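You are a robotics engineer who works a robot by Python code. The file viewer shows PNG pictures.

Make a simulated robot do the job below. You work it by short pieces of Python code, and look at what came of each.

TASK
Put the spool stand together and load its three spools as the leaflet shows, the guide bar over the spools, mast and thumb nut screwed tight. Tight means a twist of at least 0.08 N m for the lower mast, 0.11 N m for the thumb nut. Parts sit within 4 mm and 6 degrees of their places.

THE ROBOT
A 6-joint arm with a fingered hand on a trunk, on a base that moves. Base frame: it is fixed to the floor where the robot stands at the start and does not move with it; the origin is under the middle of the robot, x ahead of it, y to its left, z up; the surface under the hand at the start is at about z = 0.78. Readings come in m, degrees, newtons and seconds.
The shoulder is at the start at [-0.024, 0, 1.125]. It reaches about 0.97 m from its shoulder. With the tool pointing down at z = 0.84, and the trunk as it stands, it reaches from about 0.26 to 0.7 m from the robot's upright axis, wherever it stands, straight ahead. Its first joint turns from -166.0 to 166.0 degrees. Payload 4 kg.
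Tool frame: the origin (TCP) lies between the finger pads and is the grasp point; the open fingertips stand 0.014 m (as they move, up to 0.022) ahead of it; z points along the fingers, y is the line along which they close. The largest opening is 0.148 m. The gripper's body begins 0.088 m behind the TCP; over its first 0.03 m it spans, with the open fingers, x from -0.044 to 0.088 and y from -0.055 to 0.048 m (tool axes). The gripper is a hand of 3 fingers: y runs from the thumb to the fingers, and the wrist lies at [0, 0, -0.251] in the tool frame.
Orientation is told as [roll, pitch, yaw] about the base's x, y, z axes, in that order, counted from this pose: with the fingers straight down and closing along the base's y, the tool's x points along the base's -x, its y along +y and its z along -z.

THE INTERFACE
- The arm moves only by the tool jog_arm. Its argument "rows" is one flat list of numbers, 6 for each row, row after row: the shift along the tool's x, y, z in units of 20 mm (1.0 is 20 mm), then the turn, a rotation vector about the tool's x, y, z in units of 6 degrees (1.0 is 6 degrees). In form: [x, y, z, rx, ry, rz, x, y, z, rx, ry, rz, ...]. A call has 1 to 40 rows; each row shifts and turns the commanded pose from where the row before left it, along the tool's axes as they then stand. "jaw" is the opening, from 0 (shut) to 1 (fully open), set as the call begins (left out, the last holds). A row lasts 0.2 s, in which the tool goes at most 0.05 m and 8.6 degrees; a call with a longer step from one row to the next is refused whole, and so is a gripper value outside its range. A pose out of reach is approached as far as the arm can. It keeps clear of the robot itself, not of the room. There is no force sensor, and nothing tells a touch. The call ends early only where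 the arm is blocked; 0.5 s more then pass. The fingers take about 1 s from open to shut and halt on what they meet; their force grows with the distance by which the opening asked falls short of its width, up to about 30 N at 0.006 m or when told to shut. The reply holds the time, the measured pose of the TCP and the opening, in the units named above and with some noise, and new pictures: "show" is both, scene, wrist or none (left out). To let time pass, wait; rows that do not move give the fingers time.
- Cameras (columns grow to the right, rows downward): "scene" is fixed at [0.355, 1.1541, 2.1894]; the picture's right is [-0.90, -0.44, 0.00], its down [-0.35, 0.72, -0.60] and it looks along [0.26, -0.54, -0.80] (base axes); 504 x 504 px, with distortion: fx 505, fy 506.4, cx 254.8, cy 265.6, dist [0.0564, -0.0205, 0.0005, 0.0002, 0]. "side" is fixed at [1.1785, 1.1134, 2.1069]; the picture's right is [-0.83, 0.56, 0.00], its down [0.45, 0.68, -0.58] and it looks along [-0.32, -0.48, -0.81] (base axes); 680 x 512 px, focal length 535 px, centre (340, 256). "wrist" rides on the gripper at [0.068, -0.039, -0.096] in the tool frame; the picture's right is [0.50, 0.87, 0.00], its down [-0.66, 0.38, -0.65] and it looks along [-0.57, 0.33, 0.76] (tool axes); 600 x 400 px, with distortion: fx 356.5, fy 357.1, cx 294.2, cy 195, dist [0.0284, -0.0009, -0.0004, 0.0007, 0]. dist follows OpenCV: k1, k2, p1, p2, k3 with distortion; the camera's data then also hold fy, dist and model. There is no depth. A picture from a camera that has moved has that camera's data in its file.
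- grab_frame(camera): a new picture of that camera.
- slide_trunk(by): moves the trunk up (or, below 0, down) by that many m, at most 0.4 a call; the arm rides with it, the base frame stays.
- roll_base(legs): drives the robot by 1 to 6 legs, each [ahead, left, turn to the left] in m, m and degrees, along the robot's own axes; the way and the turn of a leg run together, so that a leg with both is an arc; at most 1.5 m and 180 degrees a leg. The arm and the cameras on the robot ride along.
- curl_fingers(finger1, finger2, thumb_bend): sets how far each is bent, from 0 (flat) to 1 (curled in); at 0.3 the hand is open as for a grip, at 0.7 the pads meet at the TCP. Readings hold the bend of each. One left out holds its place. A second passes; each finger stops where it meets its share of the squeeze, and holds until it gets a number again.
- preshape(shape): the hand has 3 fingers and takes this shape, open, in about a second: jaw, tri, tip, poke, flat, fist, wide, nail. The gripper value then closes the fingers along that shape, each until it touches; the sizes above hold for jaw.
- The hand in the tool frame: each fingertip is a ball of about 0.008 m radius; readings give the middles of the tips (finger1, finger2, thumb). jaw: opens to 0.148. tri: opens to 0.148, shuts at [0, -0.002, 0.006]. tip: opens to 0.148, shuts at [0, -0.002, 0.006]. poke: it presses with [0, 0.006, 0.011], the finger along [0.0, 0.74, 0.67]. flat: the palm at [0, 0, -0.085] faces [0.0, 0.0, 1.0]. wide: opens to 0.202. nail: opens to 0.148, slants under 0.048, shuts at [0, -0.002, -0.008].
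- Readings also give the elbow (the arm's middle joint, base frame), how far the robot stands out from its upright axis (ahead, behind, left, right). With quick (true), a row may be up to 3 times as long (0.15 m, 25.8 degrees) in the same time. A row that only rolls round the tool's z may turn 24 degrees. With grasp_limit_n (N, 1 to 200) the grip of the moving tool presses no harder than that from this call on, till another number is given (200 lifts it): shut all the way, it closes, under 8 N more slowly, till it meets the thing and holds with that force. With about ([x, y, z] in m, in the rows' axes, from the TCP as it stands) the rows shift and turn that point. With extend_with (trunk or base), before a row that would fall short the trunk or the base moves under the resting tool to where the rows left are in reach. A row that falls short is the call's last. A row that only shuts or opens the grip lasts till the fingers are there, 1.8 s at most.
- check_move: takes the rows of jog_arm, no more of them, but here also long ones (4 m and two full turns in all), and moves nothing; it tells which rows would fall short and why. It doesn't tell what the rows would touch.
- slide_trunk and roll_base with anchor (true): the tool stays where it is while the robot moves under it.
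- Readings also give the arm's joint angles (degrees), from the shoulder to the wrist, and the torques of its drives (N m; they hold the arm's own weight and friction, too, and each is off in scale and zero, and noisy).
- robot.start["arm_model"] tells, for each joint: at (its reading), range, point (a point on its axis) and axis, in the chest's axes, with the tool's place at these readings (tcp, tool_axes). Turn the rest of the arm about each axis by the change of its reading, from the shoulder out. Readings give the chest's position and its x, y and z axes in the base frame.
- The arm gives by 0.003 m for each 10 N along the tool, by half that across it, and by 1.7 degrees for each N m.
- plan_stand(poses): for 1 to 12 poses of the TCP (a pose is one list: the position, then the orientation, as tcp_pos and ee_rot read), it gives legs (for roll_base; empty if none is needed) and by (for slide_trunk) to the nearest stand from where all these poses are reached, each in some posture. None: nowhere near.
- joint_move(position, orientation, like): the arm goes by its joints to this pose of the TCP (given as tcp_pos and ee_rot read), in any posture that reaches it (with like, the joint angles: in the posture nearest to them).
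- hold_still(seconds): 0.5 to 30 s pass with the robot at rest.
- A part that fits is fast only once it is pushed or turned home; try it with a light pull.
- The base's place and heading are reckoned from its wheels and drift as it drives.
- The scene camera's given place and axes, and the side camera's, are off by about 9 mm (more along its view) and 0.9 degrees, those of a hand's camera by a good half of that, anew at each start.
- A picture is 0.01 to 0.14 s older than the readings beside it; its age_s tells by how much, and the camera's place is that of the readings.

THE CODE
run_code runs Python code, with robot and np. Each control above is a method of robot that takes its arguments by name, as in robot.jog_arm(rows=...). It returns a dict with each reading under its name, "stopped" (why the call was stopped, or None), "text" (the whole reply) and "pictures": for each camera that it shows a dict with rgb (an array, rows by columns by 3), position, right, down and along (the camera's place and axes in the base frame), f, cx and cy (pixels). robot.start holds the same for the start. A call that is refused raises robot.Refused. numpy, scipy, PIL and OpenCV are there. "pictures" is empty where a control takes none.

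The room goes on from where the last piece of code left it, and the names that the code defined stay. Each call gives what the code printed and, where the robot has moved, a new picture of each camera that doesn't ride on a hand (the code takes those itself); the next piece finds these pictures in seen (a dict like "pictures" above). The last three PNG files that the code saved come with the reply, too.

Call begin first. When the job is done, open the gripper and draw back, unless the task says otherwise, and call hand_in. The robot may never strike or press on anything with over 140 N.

Request:
begin()

```text
The code runs in /workdir/runs/start0.
t: 0.0
tcp_pos: [0.312, -0.1505, 1.0824]
ee_rot: [0.0, 0.0, 0.0]
opening: 0.148
shape: jaw
bend: [0.3, 0.3, 0.3]
fingertips: [[0.0709, 0.0408, 0.0066], [-0.0708, 0.0414, 0.0058], [0.0004, -0.0814, 0.0067]]
joint angles: [26.4, -3.3, 0.0, 120.8, 4.1, 55.7, -118.4]
joint torques: [0.84, -10.7, 0.25, -6.8, -0.03, -0.06, 0.01]
elbow: [0.0391, -0.0064, 1.4969]
trunk travel left (down, up): [-0.275, 0.042]
robot x, y, heading: [-0.0004, 0.0007, -0.2]
stands out: [0.394, 0.278, 0.354, 0.26]
chest position: [-0.0546, 0.0009, 1.1294]
chest axes: [[0.9912, 0.0, -0.1322], [0.0, 1.0, 0.0], [0.1322, 0.0, 0.9912]]
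at 0 s; pictures: scene, side
```

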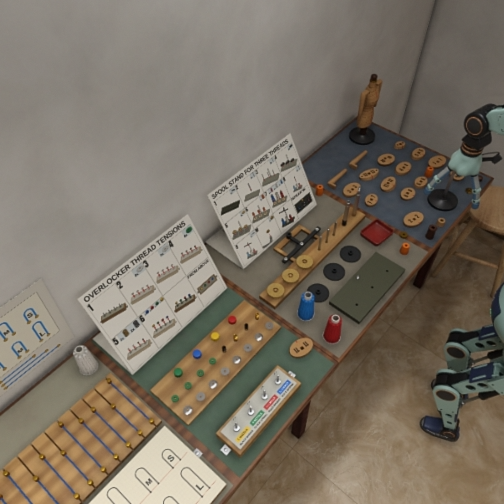

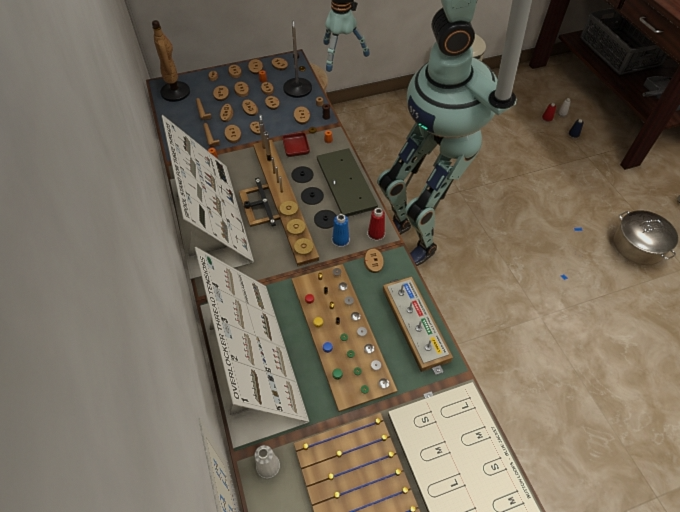

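```python
import json, time
from PIL import Image
import cv2
print({k:(v if k not in('pictures',) else list(v.keys())) for k,v in robot.start.items()})
r=robot.grab_frame(camera='wrist')
print(r['text'])
p=r['pictures']['wrist']
print({k:v for k,v in p.items() if k!='rgb'})
Image.fromarray(p['rgb']).save('w.png')
s=robot.start['pictures']
Image.fromarray(s['scene']['rgb'][110:370,190:450]).resize((1040,1040),Image.LANCZOS).save('a.png')
Image.fromarray(s['side']['rgb'][60:290,150:410]).resize((1040,920),Image.LANCZOS).save('b.png')
```

```text
{'stopped': None, 'text': 't: 0.0\ntcp_pos: [0.312, -0.1505, 1.0824]\nee_rot: [0.0, 0.0, 0.0]\nopening: 0.148\nshape: jaw\nbend: [0.3, 0.3, 0.3]\nfingertips: [[0.0709, 0.0408, 0.0066], [-0.0708, 0.0414, 0.0058], [0.0004, -0.0814, 0.0067]]\njoint angles: [26.4, -3.3, 0.0, 120.8, 4.1, 55.7, -118.4]\njoint torques: [0.84, -10.7, 0.25, -6.8, -0.03, -0.06, 0.01]\nelbow: [0.0391, -0.0064, 1.4969]\ntrunk travel left (down, up): [-0.275, 0.042]\nrobot x, y, heading: [-0.0004, 0.0007, -0.2]\nstands out: [0.394, 0.278, 0.354, 0.26]\nchest position: [-0.0546, 0.0009, 1.1294]\nchest axes: [[0.9912, 0.0, -0.1322], [0.0, 1.0, 0.0], [0.1322, 0.0, 0.9912]]', 't': 0.0, 'tcp_pos': [0.312, -0.1505, 1.0824], 'ee_rot': [0.0, 0.0, 0.0], 'opening': 0.148, 'shape': 'jaw', 'bend': [0.3, 0.3, 0.3], 'fingertips': [[0.0709, 0.0408, 0.0066], [-0.0708, 0.0414, 0.0058], [0.0004, -0.0814, 0.0067]], 'joint angles': [26.4, -3.3, 0.0, 120.8, 4.1, 55.7, -118.4], 'joint torques': [0.84, -10.7, 0.25, -6.8, -0.03, -0.06, 0.01], 'elbow': [0.0391, -0.0064, 1.4969], 'trunk travel left (down, up)': [-0.275, 0.042], 'robot x, y, heading': [-0.0004, 0.0007, -0.2], 'stands out': [0.394, 0.278, 0.354, 0.26], 'chest position': [-0.0546, 0.0009, 1.1294], 'chest axes': [[0.9912,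 0.0, -0.1322], [0.0, 1.0, 0.0], [0.1322, 0.0, 0.9912]], 'pictures': ['scene', 'wrist', 'side'], 'arm_model': {'at': [26.35, -3.35, 0.0, 120.85, 4.07, 55.75, -118.44], 'range': [[-164.0, 164.0], [-84.0, 118.0], [0.0, 0.0], [2.0, 147.0], [-164.0, 164.0], [-115.0, 115.0], [-172.0, 172.0]], 'point': [[0.03, 0.0, -0.1675], [0.03, 0.0, 0.0], [0.0241, 0.0029, 0.1121], [0.0444, -0.0071, 0.376], [0.1481, -0.0585, 0.3586], [0.3349, -0.151, 0.2501], [0.3441, -0.151, 0.1808]], 'axis': [[0.0, 0.0, -1.0], [0.4439, 0.8961, 0.0], [0.0, 0.0, 0.0], [0.4439, 0.8961, 0.0], [0.7949, -0.3937, -0.4617], [0.4721, 0.8793, 0.063], [0.1323, -0.0001, -0.9912]], 'slides': [False, False, False, False, False, False, False], 'tcp': [0.368, -0.151, 0.0017], 'tool_axes': [[-0.9912, 0.0, -0.1323], [0.0, 1.0, -0.0001], [0.1323, -0.0001, -0.9912]]}}
taken
{'position': array([ 0.2423, -0.1899,  1.1797]), 'right': array([-5.010e-01,  8.654e-01, -3.000e-04]), 'down': array([0.6537, 0.3786, 0.6552]), 'along': array([ 0.5671,  0.3281, -0.7555]), 'f': 356.5, 'cx': 294.2, 'cy': 195.0, 'fy': 357.1, 'dist': array([ 0.0284, -0.0009, -0.0004,  0.0007,  0.    ]), 'model': 'radial', 'age_s': 0.112}
at 0 s; pictures: w.png, a.png, b.png
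```

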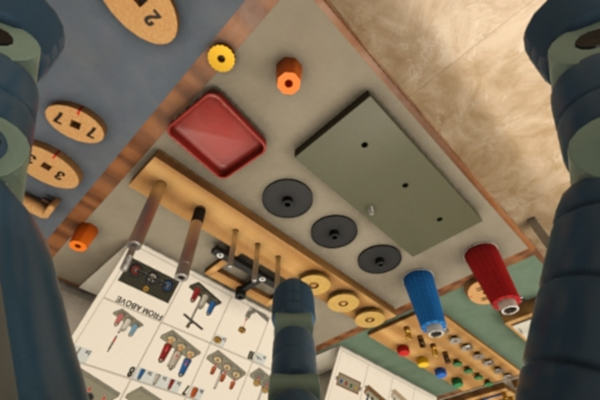

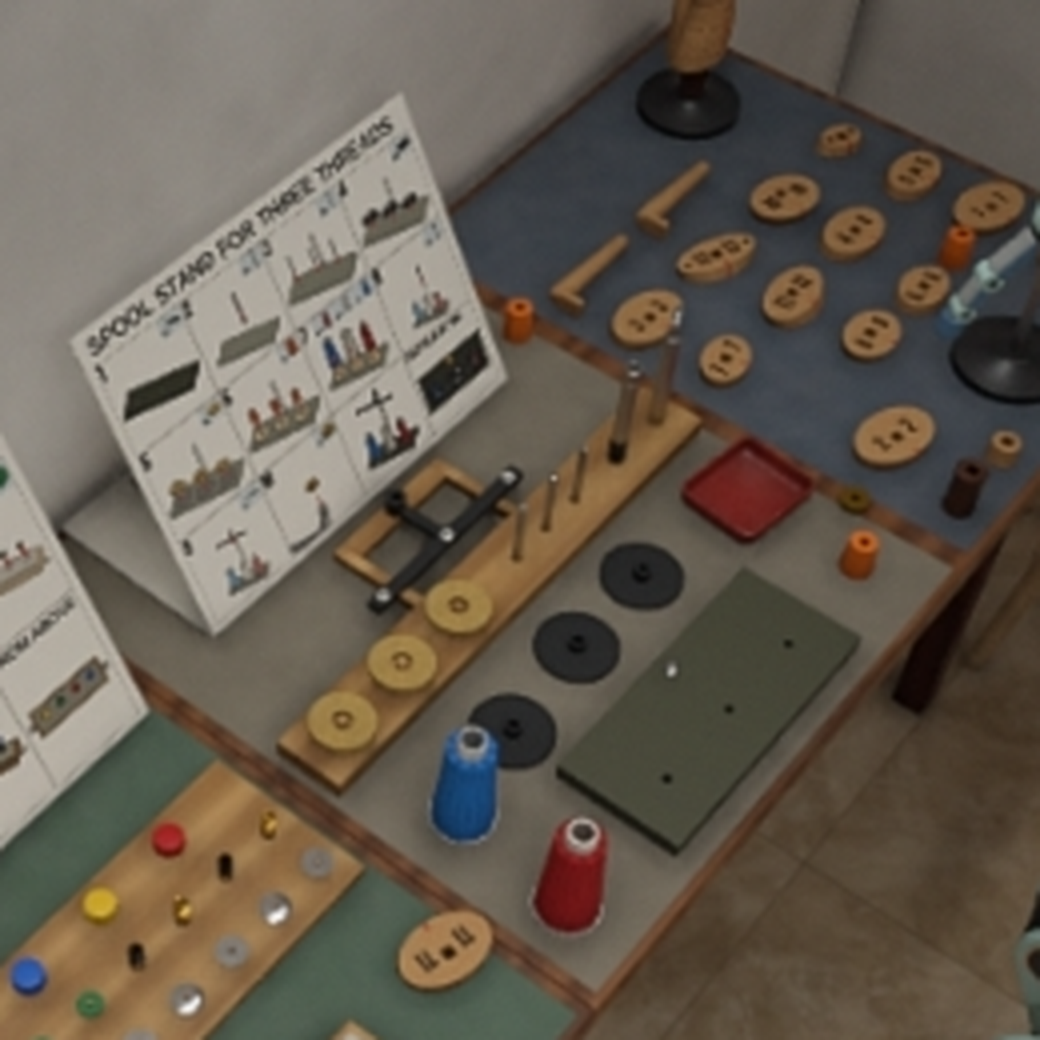

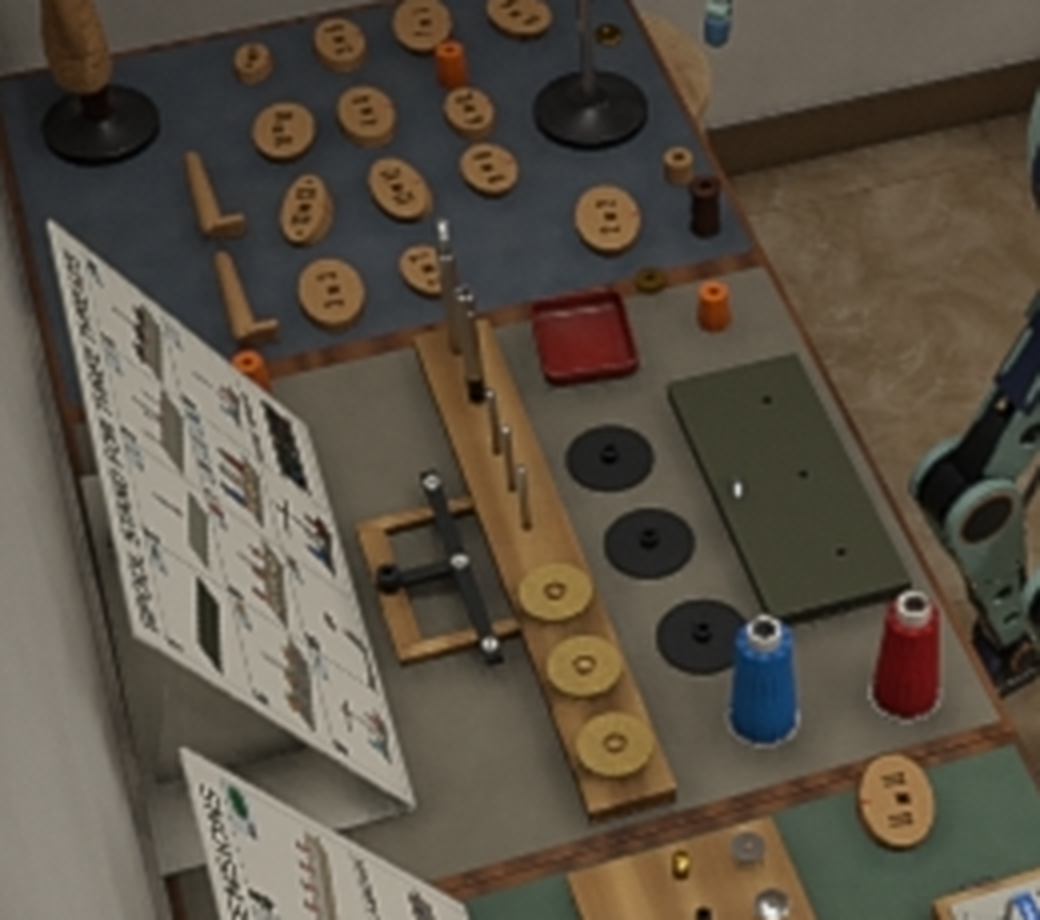

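```python
from scipy.spatial.transform import Rotation as Rot
from scipy.optimize import least_squares
np.set_printoptions(precision=4,suppress=True,linewidth=150)
R0=np.diag([-1.,1,-1])
def R_of(e): return Rot.from_euler('xyz',e,degrees=True).as_matrix()@R0
def e_of(R): return Rot.from_matrix(R@R0).as_euler('xyz',degrees=True)
def Kd(p):
    K=np.array([[p['f'],0,p['cx']],[0,p.get('fy',p['f']),p['cy']],[0,0,1.]])
    return K,np.array(p.get('dist',np.zeros(5)),float)
def camR(p):
    M=np.array([p['right'],p['down'],p['along']],float).T
    U,_,Vt=np.linalg.svd(M); return U@Vt
def ray(p,uv):
    K,d=Kd(p)
    n=cv2.undistortPoints(np.array([[uv]],float),K,d)[0,0]
    v=camR(p)@np.array([n[0],n[1],1]); return np.array(p['position'],float),v/np.linalg.norm(v)
def onz(p,uv,z):
    o,v=ray(p,uv); return o+v*(z-o[2])/v[2]
def proj(p,X):
    X=np.atleast_2d(np.array(X,float)); K,d=Kd(p)
    Xc=(X-np.array(p['position']))@camR(p)
    uv,_=cv2.projectPoints(Xc,np.zeros(3),np.zeros(3),K,d); return uv[:,0,:]
def tri(obs):
    A=np.zeros((3,3));b=np.zeros(3)
    rs=[ray(p,uv) for p,uv in obs]
    for o,v in rs:
        M=np.eye(3)-np.outer(v,v);A+=M;b+=M@o
    X=np.linalg.solve(A,b)
    return X,[round(float(np.linalg.norm(np.cross(X-o,v))),4) for o,v in rs]
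S0=robot.start['pictures']
sa=lambda x,y:(190+x/4-.375,110+y/4-.375)
sb=lambda x,y:(150+x/4-.375,60+y/4-.375)
pts={'stud':((671,668),(738,488)),'h1':((788,643),(766,400)),'h2':((729,709),(803,473)),'h3':((667,778),(840,552)),
'blue':((473,740),(764,628)),'red':((582,831),(913,603)),'lf_tl':((72,340),(135,637)),'lf_tr':((401,94),(49,220)),'lf_bl':((214,634),(414,806)),
'mastA':((677,316),(442,226)),'mastB':((634,370),(465,293)),'nut':((854,497),(650,279)),'or1':((862,540),(713,291)),'or2':((519,305),(249,359)),'or3':((960,233),(449,47)),
'pin1':((583,451),(490,391)),'pin3':((521,507),(521,467)),'barmid':((447,533),(459,562)),'hub':((396,499),(386,575)),'felt3':((342,719),(615,743)),'brown':((970,467),(705,185))}
for k,(a,b) in pts.items():
    print(k,*tri([(S0['scene'],sa(*a)),(S0['side'],sb(*b))]))
print('poletop',tri([(S0['scene'],(459,137)),(S0['side'],(294,22))]))
print('polebase',tri([(S0['scene'],(443,197)),(S0['side'],(297,86))]))
for c in ['scene','side']: print({k:v for k,v in S0[c].items() if k!='rgb'})
```

```text
stud [0.4848 0.0521 0.7553] [0.0085, 0.0085]
h1 [ 0.4014 -0.0273  0.7473] [0.0101, 0.0101]
h2 [0.4261 0.0666 0.7504] [0.0099, 0.0099]
h3 [0.4512 0.1576 0.7496] [0.0093, 0.0093]
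blue [0.5958 0.2578 0.8472] [0.0092, 0.0092]
red [0.4877 0.3011 0.8487] [0.0086, 0.0086]
lf_tl [1.0182 0.1356 1.0005] [0.0084, 0.0084]
lf_tr [ 0.9003 -0.2781  1.0031] [0.0132, 0.0132]
lf_bl [0.8701 0.1778 0.7342] [0.0098, 0.0098]
mastA [ 0.5975 -0.2288  0.8914] [0.0123, 0.0123]
mastB [ 0.6134 -0.1655  0.8723] [0.0118, 0.0118]
nut [ 0.3965 -0.2299  0.7365] [0.0105, 0.0105]
or1 [ 0.3749 -0.1536  0.7673] [0.0104, 0.0104]
or2 [ 0.7678 -0.304   0.7695] [0.0126, 0.0126]
or3 [ 0.3983 -0.6047  0.7647] [0.0139, 0.0139]
pin1 [ 0.6312 -0.102   0.8193] [0.0125, 0.0125]
pin3 [ 0.6559 -0.0079  0.8251] [0.0109, 0.0109]
barmid [ 0.7226 -0.0113  0.7489] [0.0098, 0.0098]
hub [ 0.7813 -0.028   0.7521] [0.0112, 0.0112]
felt3 [0.7191 0.2337 0.7667] [0.0091, 0.0091]
brown [ 0.3095 -0.2678  0.782 ] [0.0098, 0.0098]
poletop (array([ 0.3376, -0.4233,  1.0597]), [0.003, 0.003])
polebase (array([ 0.3078, -0.4877,  0.7347]), [0.0091, 0.0091])
{'position': array([0.355 , 1.1541, 2.1894]), 'right': array([-0.9004, -0.4351,  0.    ]), 'down': array([-0.3467,  0.7176, -0.604 ]), 'along': array([ 0.2628, -0.5439, -0.797 ]), 'f': 505.0, 'cx': 254.8, 'cy': 265.6, 'fy': 506.4, 'dist': array([ 0.0564, -0.0205,  0.0005,  0.0002,  0.    ]), 'model': 'radial', 'age_s': 0.134}
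{'position': array([1.1785, 1.1134, 2.1069]), 'right': array([-0.83  ,  0.5577,  0.    ]), 'down': array([ 0.4541,  0.6759, -0.5805]), 'along': array([-0.3238, -0.4818, -0.8142]), 'f': 535.2, 'cx': 340.0, 'cy': 256.0, 'age_s': 0.139}
at 0 s; pictures: none, as the robot has not moved
```

```python
class St: pass
S=St(); S.p=np.array(robot.start['tcp_pos']); S.R=R_of(robot.start['ee_rot']); S.last=robot.start; S.pics=[]
pw=S0['wrist']
CAMt=S.R.T@(pw['position']-S.p); CAMR=S.R.T@camR(pw)
print(CAMt,CAMR)
def meas(r=None):
    r=r or S.last
    return np.array(r['tcp_pos']),R_of(r['ee_rot'])
def brief(r=None):
    r=r or S.last
    print('t',r['t'],'p',r['tcp_pos'],'e',r['ee_rot'],'op',r['opening'],'q',r['joint angles'],'stop',r['stopped'])
def mkrows(p0,Ra,p1,Rb,step=0.03,astep=6,n=None):
    rv=Rot.from_matrix(Ra.T@Rb).as_rotvec(); ang=np.degrees(np.linalg.norm(rv))
    if n is None: n=max(1,int(np.ceil(max(np.linalg.norm(p1-p0)/step,ang/astep)-1e-9)))
    rows=[];R=Ra.copy()
    for i in range(n):
        d=R.T@((p1-p0)/n)
        rows.append(list(d/0.02)+list(np.degrees(rv)/n/6))
        R=R@Rot.from_rotvec(rv/n).as_matrix()
    return rows
def flat(rows): return [float(x) for r in rows for x in r]
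def jog(rows,**kw):
    for i in range(0,len(rows),40):
        ch=rows[i:i+40]
        r=robot.jog_arm(rows=flat(ch),**kw); S.last=r
        for w in ch:
            S.p=S.p+S.R@np.array(w[:3])*0.02; S.R=S.R@Rot.from_rotvec(np.radians(np.array(w[3:])*6)).as_matrix()
        if r['stopped']:
            print('STOPPED',r['text']); S.p,S.R=meas(r); raise RuntimeError('stopped')
    return r
def move(p=None,R=None,step=0.03,astep=6,n=None,**kw):
    p=S.p if p is None else np.array(p,float)
    R=S.R if R is None else (R_of(R) if np.ndim(R)==1 else R)
    return jog(mkrows(S.p,S.R,p,R,step,astep,n),**kw)
def check(p,R,p0=None,Ra=None):
    R=R_of(R) if np.ndim(R)==1 else R
    rows=mkrows(S.p,S.R,np.array(p,float),R,0.05,8)
    return robot.check_move(rows=flat(rows))['text']
def snap(name=None,rot=True,scale=2):
    r=robot.grab_frame(camera='wrist'); p=r['pictures']['wrist']; p['tcp']=meas(); p['cmd']=(S.p.copy(),S.R.copy()); S.pics.append(p); p['id']=len(S.pics)-1
    if name:
        im=p['rgb'][::-1,::-1] if rot else p['rgb']
        Image.fromarray(np.ascontiguousarray(im)).resize((600*scale,400*scale),Image.LANCZOS).save(name)
    return p
def campose(pos,target,roll=0):
    a=np.array(target,float)-np.array(pos,float);a/=np.linalg.norm(a)
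    rt=np.cross([0,0,1.],a);rt/=np.linalg.norm(rt)   # picture upside down
    dn=np.cross(a,rt)
    Rc=np.array([rt,dn,a]).T@Rot.from_euler('z',roll,degrees=True).as_matrix()
    R=Rc@CAMR.T
    return np.array(pos)-R@CAMt,R
p,R=campose((0.56,0.03,1.10),(0.88,-0.05,0.90))
print(p,e_of(R)); print(check(p,R))
```

```text
[ 0.0697 -0.0394 -0.0973] [[ 0.501  -0.6537 -0.5671]
 [ 0.8654  0.3786  0.3281]
 [ 0.0003 -0.6552  0.7555]]
[0.6627 0.0035 1.0319] [  9.1702 -15.3641 -45.3406]
every row is in reach
fingertips at the last pose, as now bent (base frame): [[0.643, 0.081, 1.014], [0.739, -0.016, 1.051], [0.608, -0.057, 1.014]]
at 0 s; pictures: scene, side
```

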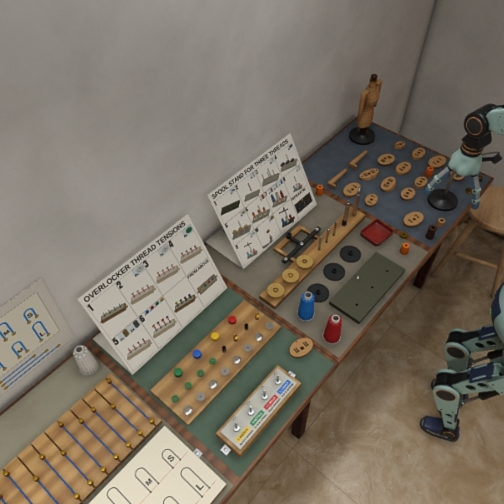

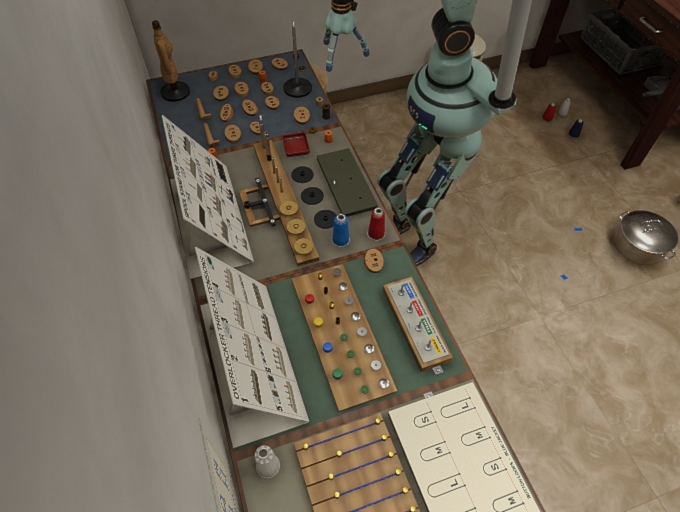

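```python
move((0.45,-0.05,1.09),(4,-7,-22)); brief()
move(p+[0,0,0.02],R); brief()
robot.hold_still(seconds=0.5)
snap('w.png')
```

```text
t 1.7 p [0.4508, -0.0501, 1.0893] e [3.8, -6.8, -22.1] op 0.148 q [7.6, 6.4, 0.0, 106.4, 3.8, 52.1, -77.7] stop None
t 3.8 p [0.6637, 0.0017, 1.0488] e [8.9, -15.3, -45.2] op 0.148 q [-2.0, 34.3, 0.0, 69.5, -6.5, 51.8, -40.8] stop None
at 4 s; pictures: scene, side, w.png
```

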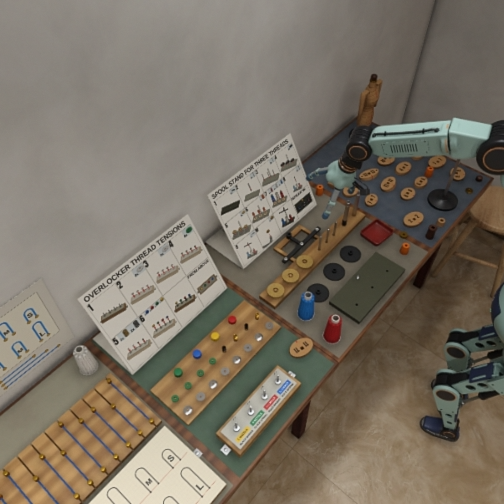

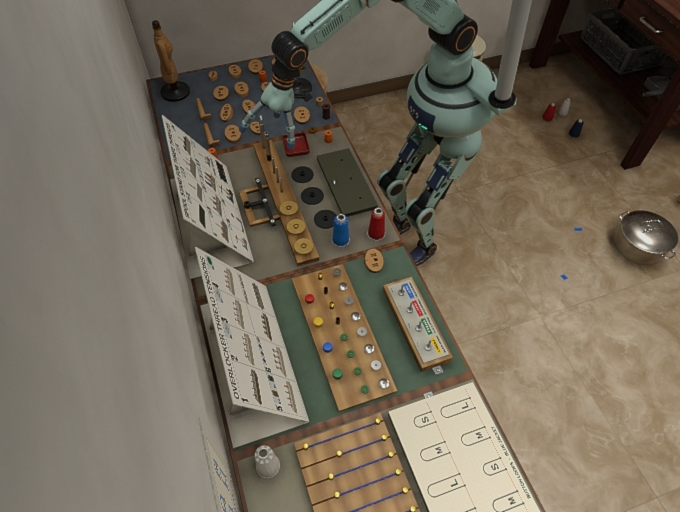

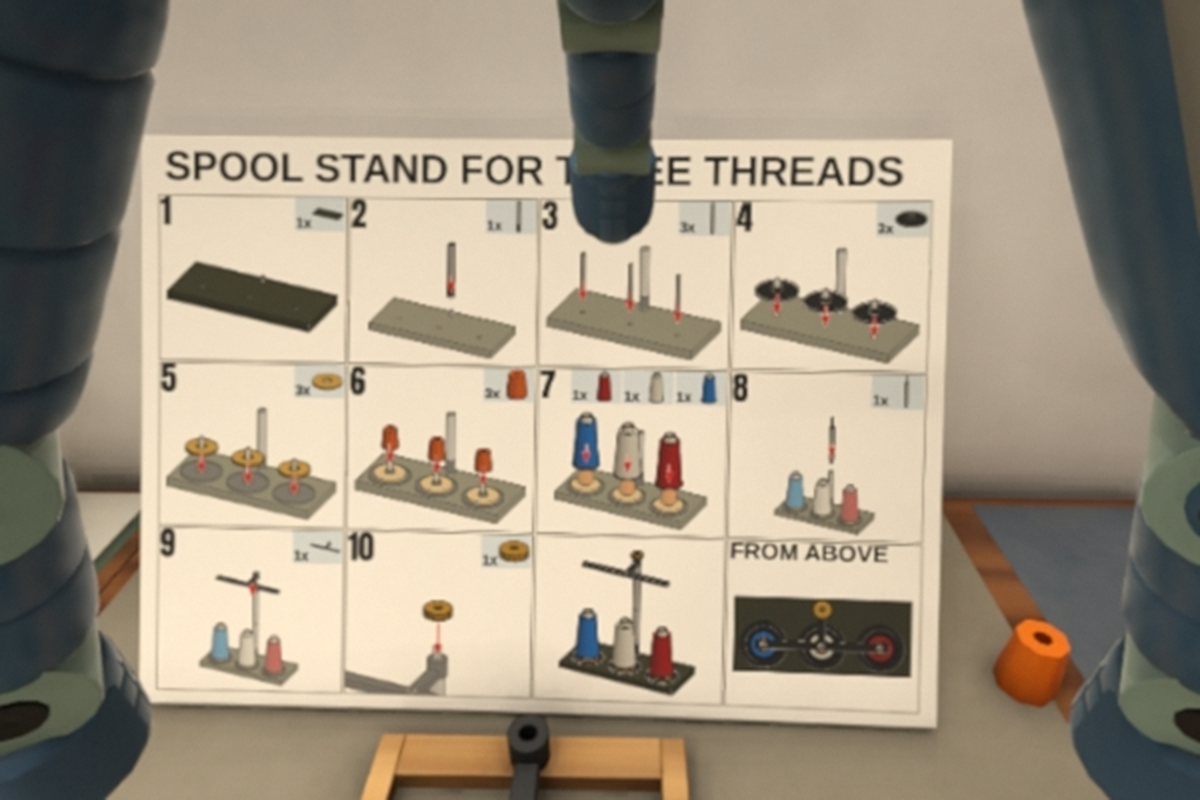

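```python
pic=S.pics[-1]
r2=lambda x,y:((1199-x-0.5)/2,(799-y-0.5)/2)
print('tl',tri([(pic,r2(138,136)),(S0['scene'],sa(72,340)),(S0['side'],sb(135,637))]))
print('tr',tri([(pic,r2(952,140)),(S0['scene'],sa(401,94)),(S0['side'],sb(49,220))]))
print('or2',tri([(pic,r2(1043,638)),(S0['wrist'],(77,244))]))
print('br',onz(pic,r2(937,727),0.75))
for k,(c,t) in enumerate([((0.72,0.06,1.05),(0.93,0.005,0.91)),((0.68,-0.09,1.05),(0.89,-0.145,0.91)),((0.68,-0.04,1.02),(0.85,-0.11,0.82))]):
    p,R=campose(c,t); print(p,e_of(R),check(p,R))
```

```text
tl (array([1.011 , 0.1685, 1.0378]), [0.0064, 0.0151, 0.0153])
tr (array([ 0.8986, -0.2413,  1.0354]), [0.0067, 0.0194, 0.0147])
or2 (array([ 0.7694, -0.267 ,  0.8096]), [0.0035, 0.0035])
br [ 0.7657 -0.2137  0.75  ]
[0.8205 0.0329 0.979 ] [  8.3197 -14.0053 -45.7651] would fall short: row 3, 4 (row 3: the arm is stretched; short by 0.025 m and 0.0 degrees; no clear posture reaches the last pose from here; it does with the base 0.2 m ahead and 0.0 to the left; it does with the tool turned by [0.0, -30.0, 2.0] degrees about the base axes; with extend_with the robot looks for a place from which the rows are in reach)
fingertips at the last pose, as now bent (base frame): [[0.801, 0.11, 0.962], [0.897, 0.012, 0.996], [0.765, -0.027, 0.962]]
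[ 0.7805 -0.1171  0.979 ] [  8.3197 -14.0053 -45.7651] would fall short: row 4 (row 4: the arm is stretched; short by 0.036 m and 0.0 degrees; no clear posture reaches the last pose from here; it does with the base 0.1 m ahead and 0.0 to the left; it does with the tool turned by [0.0, -30.0, 2.0] degrees about the base axes; with extend_with the robot looks for a place from which the rows are in reach)
fingertips at the last pose, as now bent (base frame): [[0.761, -0.039, 0.962], [0.857, -0.138, 0.996], [0.725, -0.177, 0.962]]
[ 0.7563 -0.0723  0.9251] [  0.8431  -1.4259 -52.4575] would fall short: row 3, 4 (row 3: the arm is stretched; short by 0.017 m and 2.0 degrees; no clear posture reaches the last pose from here; it does with the base 0.2 m ahead and 0.0 to the left; it does with the tool turned by [-4.0, -30.0, 0.0] degrees about the base axes; with extend_with the robot looks for a place from which the rows are in reach)
fingertips at the last pose, as now bent (base frame): [[0.744, 0.008, 0.918], [0.831, -0.104, 0.921], [0.69, -0.123, 0.918]]
at 4 s; pictures: scene, side
```

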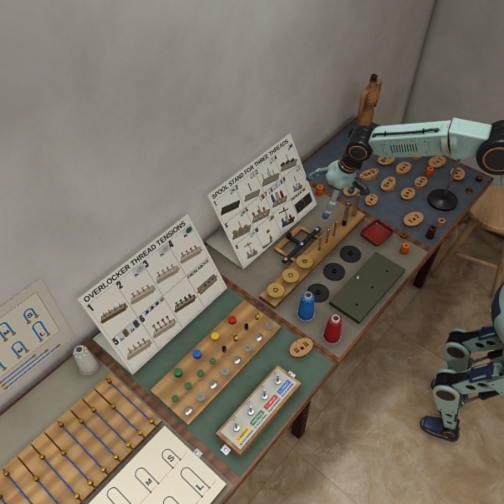

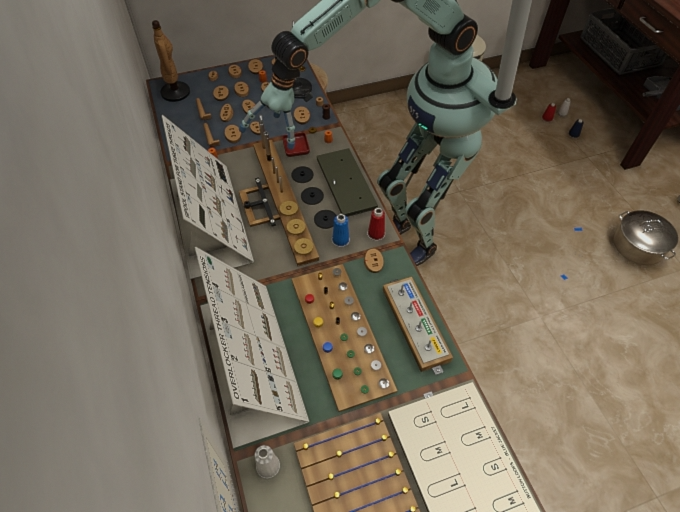

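```python
TL=np.array([1.011,0.1685,1.038]);TR=np.array([0.8986,-0.2413,1.035]);BR=onz(pic,r2(937,727),0.78);print(BR)
nl=np.cross(TR-TL,BR-TR);nl/=np.linalg.norm(nl); nl*=np.sign(-nl[0]);print(nl)
tips=np.array([[0.071,0.041,0.006],[-0.071,0.041,0.006],[0,-0.082,0.006]])
V=[]
for k,(c,t) in enumerate([((0.68,0.10,1.02),(0.93,0.03,0.94)),((0.64,-0.06,1.03),(0.89,-0.13,0.94)),((0.63,0.10,1.02),(0.88,0.03,0.86)),((0.61,-0.04,1.03),(0.85,-0.11,0.86))]):
    p,R=campose(c,t); V.append((p,R)); T=p+tips@R.T; print(p,e_of(R),(T-TL)@nl,check(p,R))
```

```text
[ 0.749  -0.1941  0.78  ]
[-0.8226  0.2218  0.5236]
[0.7948 0.067  0.9798] [ 17.3571 -27.2403 -49.9412] [0.1372 0.0829 0.1384] every row is in reach
fingertips at the last pose, as now bent (base frame): [[0.782, 0.143, 0.953], [0.864, 0.047, 1.018], [0.744, 0.007, 0.953]]
[ 0.7534 -0.0926  0.9857] [ 16.112  -25.5883 -49.3872] [0.1403 0.0823 0.1415] every row is in reach
fingertips at the last pose, as now bent (base frame): [[0.74, -0.016, 0.96], [0.823, -0.113, 1.021], [0.702, -0.153, 0.96]]
[0.7314 0.0708 0.9511] [  8.9468 -15.0091 -46.888 ] [0.1846 0.1045 0.1858] every row is in reach
fingertips at the last pose, as now bent (base frame): [[0.714, 0.149, 0.933], [0.807, 0.048, 0.97], [0.675, 0.012, 0.933]]
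[ 0.708  -0.0694  0.9565] [  7.5799 -12.8077 -47.1773] [0.1764 0.0929 0.179 ] every row is in reach
fingertips at the last pose, as now bent (base frame): [[0.69, 0.009, 0.94], [0.784, -0.093, 0.972], [0.65, -0.127, 0.94]]
at 4 s; pictures: scene, side
```

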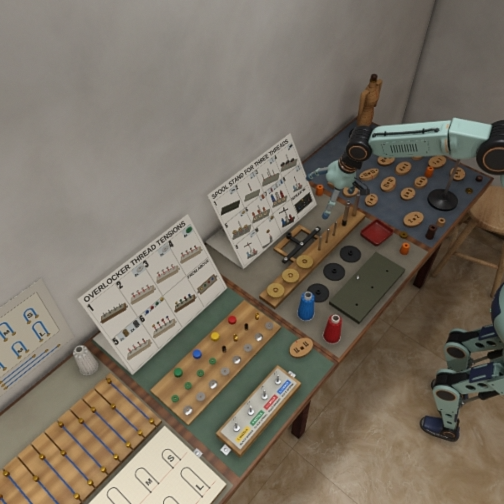

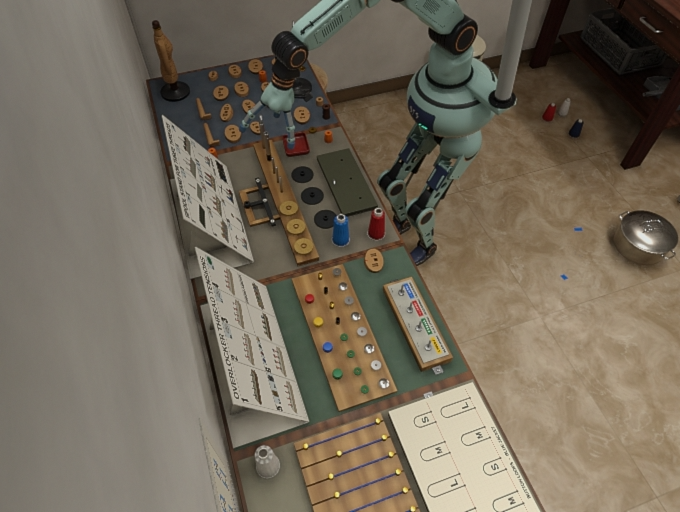

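```python
move(V[0][0],V[0][1]); robot.hold_still(seconds=0.5); brief(); snap('w1.png',scale=3)
move(V[1][0]+[0,0,0.005],V[1][1]); robot.hold_still(seconds=0.5); brief(); snap('w2.png',scale=3)
```

```text
t 6.0 p [0.7955, 0.0655, 0.9776] e [17.4, -27.1, -50.1] op 0.148 q [-8.5, 57.8, 0.0, 40.3, -18.5, 46.2, -26.6] stop None
t 8.1 p [0.7548, -0.0944, 0.9902] e [16.1, -25.7, -49.2] op 0.148 q [5.5, 47.6, 0.0, 58.1, -7.2, 37.4, -45.1] stop None
at 9 s; pictures: scene, side, w1.png, w2.png
```

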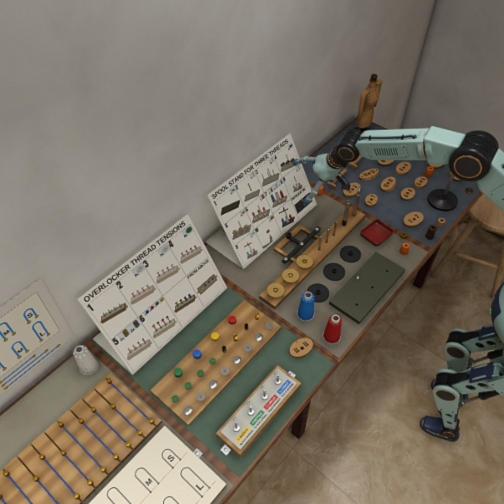

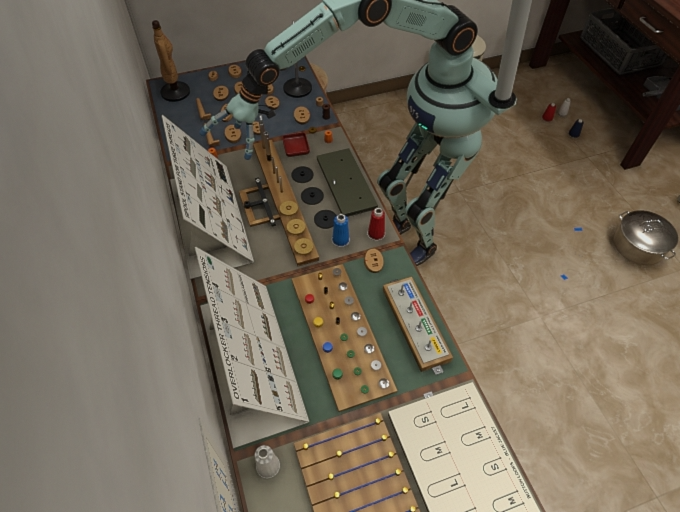

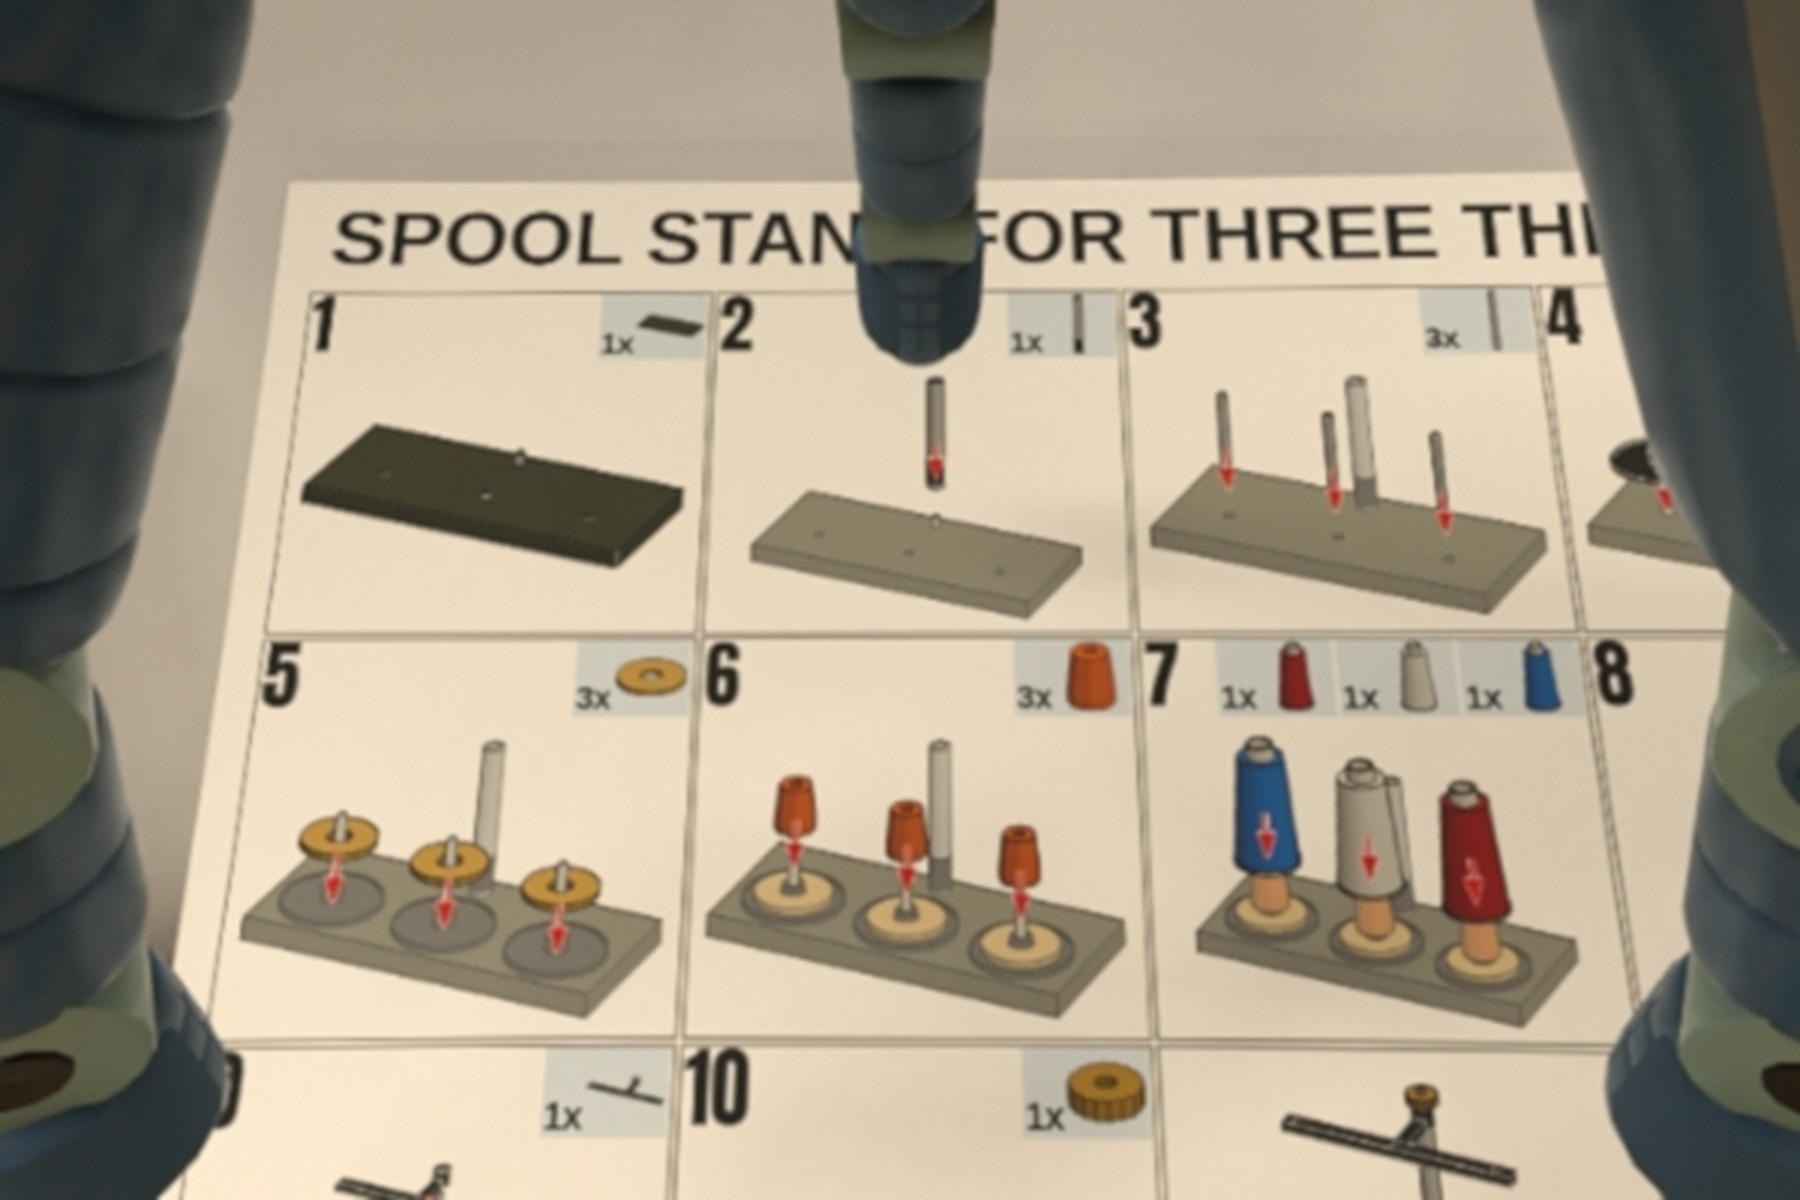

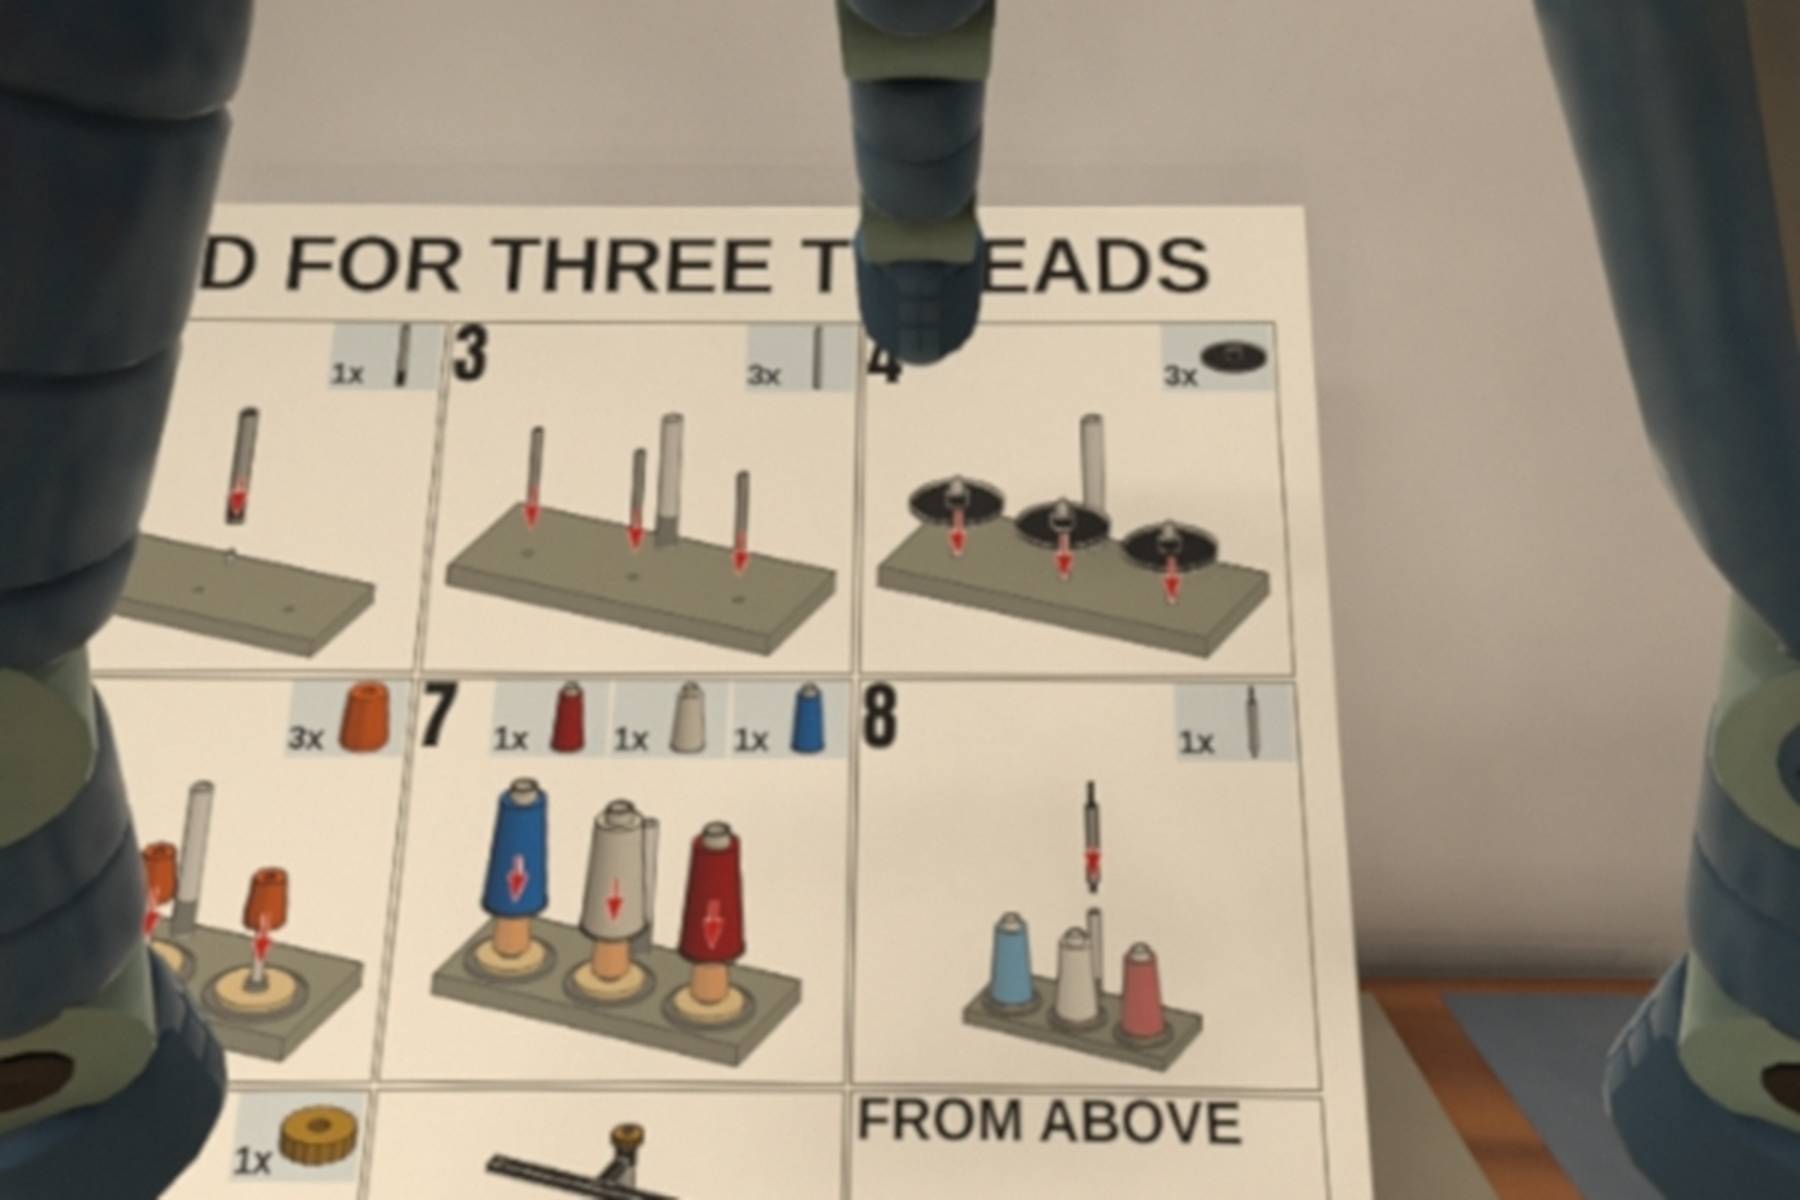

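```python
p,R=campose((0.62,0.09,1.02),(0.84,0.03,0.83)); print(p,e_of(R),(p+tips@R.T))
move(p+[0,0,0.04],R); move(p+[0,0,0.0],R); robot.hold_still(seconds=0.5); brief(); a=snap()
p,R=campose((0.60,-0.03,1.04),(0.81,-0.09,0.83)); print(p,e_of(R),(p+tips@R.T))
move(p+[0,0,0.015],R); robot.hold_still(seconds=0.5); brief(); b=snap()
def crop(p,box,name=None,scale=4,rot=True):
    im=p['rgb'][::-1,::-1] if rot else p['rgb']
    x0,y0,x1,y1=box
    I=Image.fromarray(np.ascontiguousarray(im[y0:y1,x0:x1])).resize(((x1-x0)*scale,(y1-y0)*scale),Image.BICUBIC)
    if name: I.save(name)
    return I
crop(a,(100,120,500,330),'w1.png',3);crop(b,(100,120,500,330),'w2.png',3)
```

```text
[0.7111 0.0643 0.9369] [  4.6852  -8.0017 -45.6489] [[0.6918 0.1432 0.9244]
 [0.7901 0.0427 0.9441]
 [0.6543 0.0063 0.9243]]
t 11.0 p [0.7101, 0.0635, 0.9379] e [4.6, -8.0, -45.5] op 0.148 q [-6.2, 58.3, 0.0, 40.3, -4.7, 65.3, -37.1] stop None
[ 0.6849 -0.0551  0.9503] [  2.6184  -4.4823 -46.1143] [[ 0.6658  0.0243  0.9407]
 [ 0.7639 -0.0778  0.9518]
 [ 0.6266 -0.1122  0.9406]]
t 13.0 p [0.6827, -0.0566, 0.9644] e [2.8, -4.4, -46.2] op 0.148 q [4.3, 53.1, 0.0, 45.8, -0.4, 68.3, -48.2] stop None
at 13 s; pictures: scene, side, w1.png, w2.png
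```

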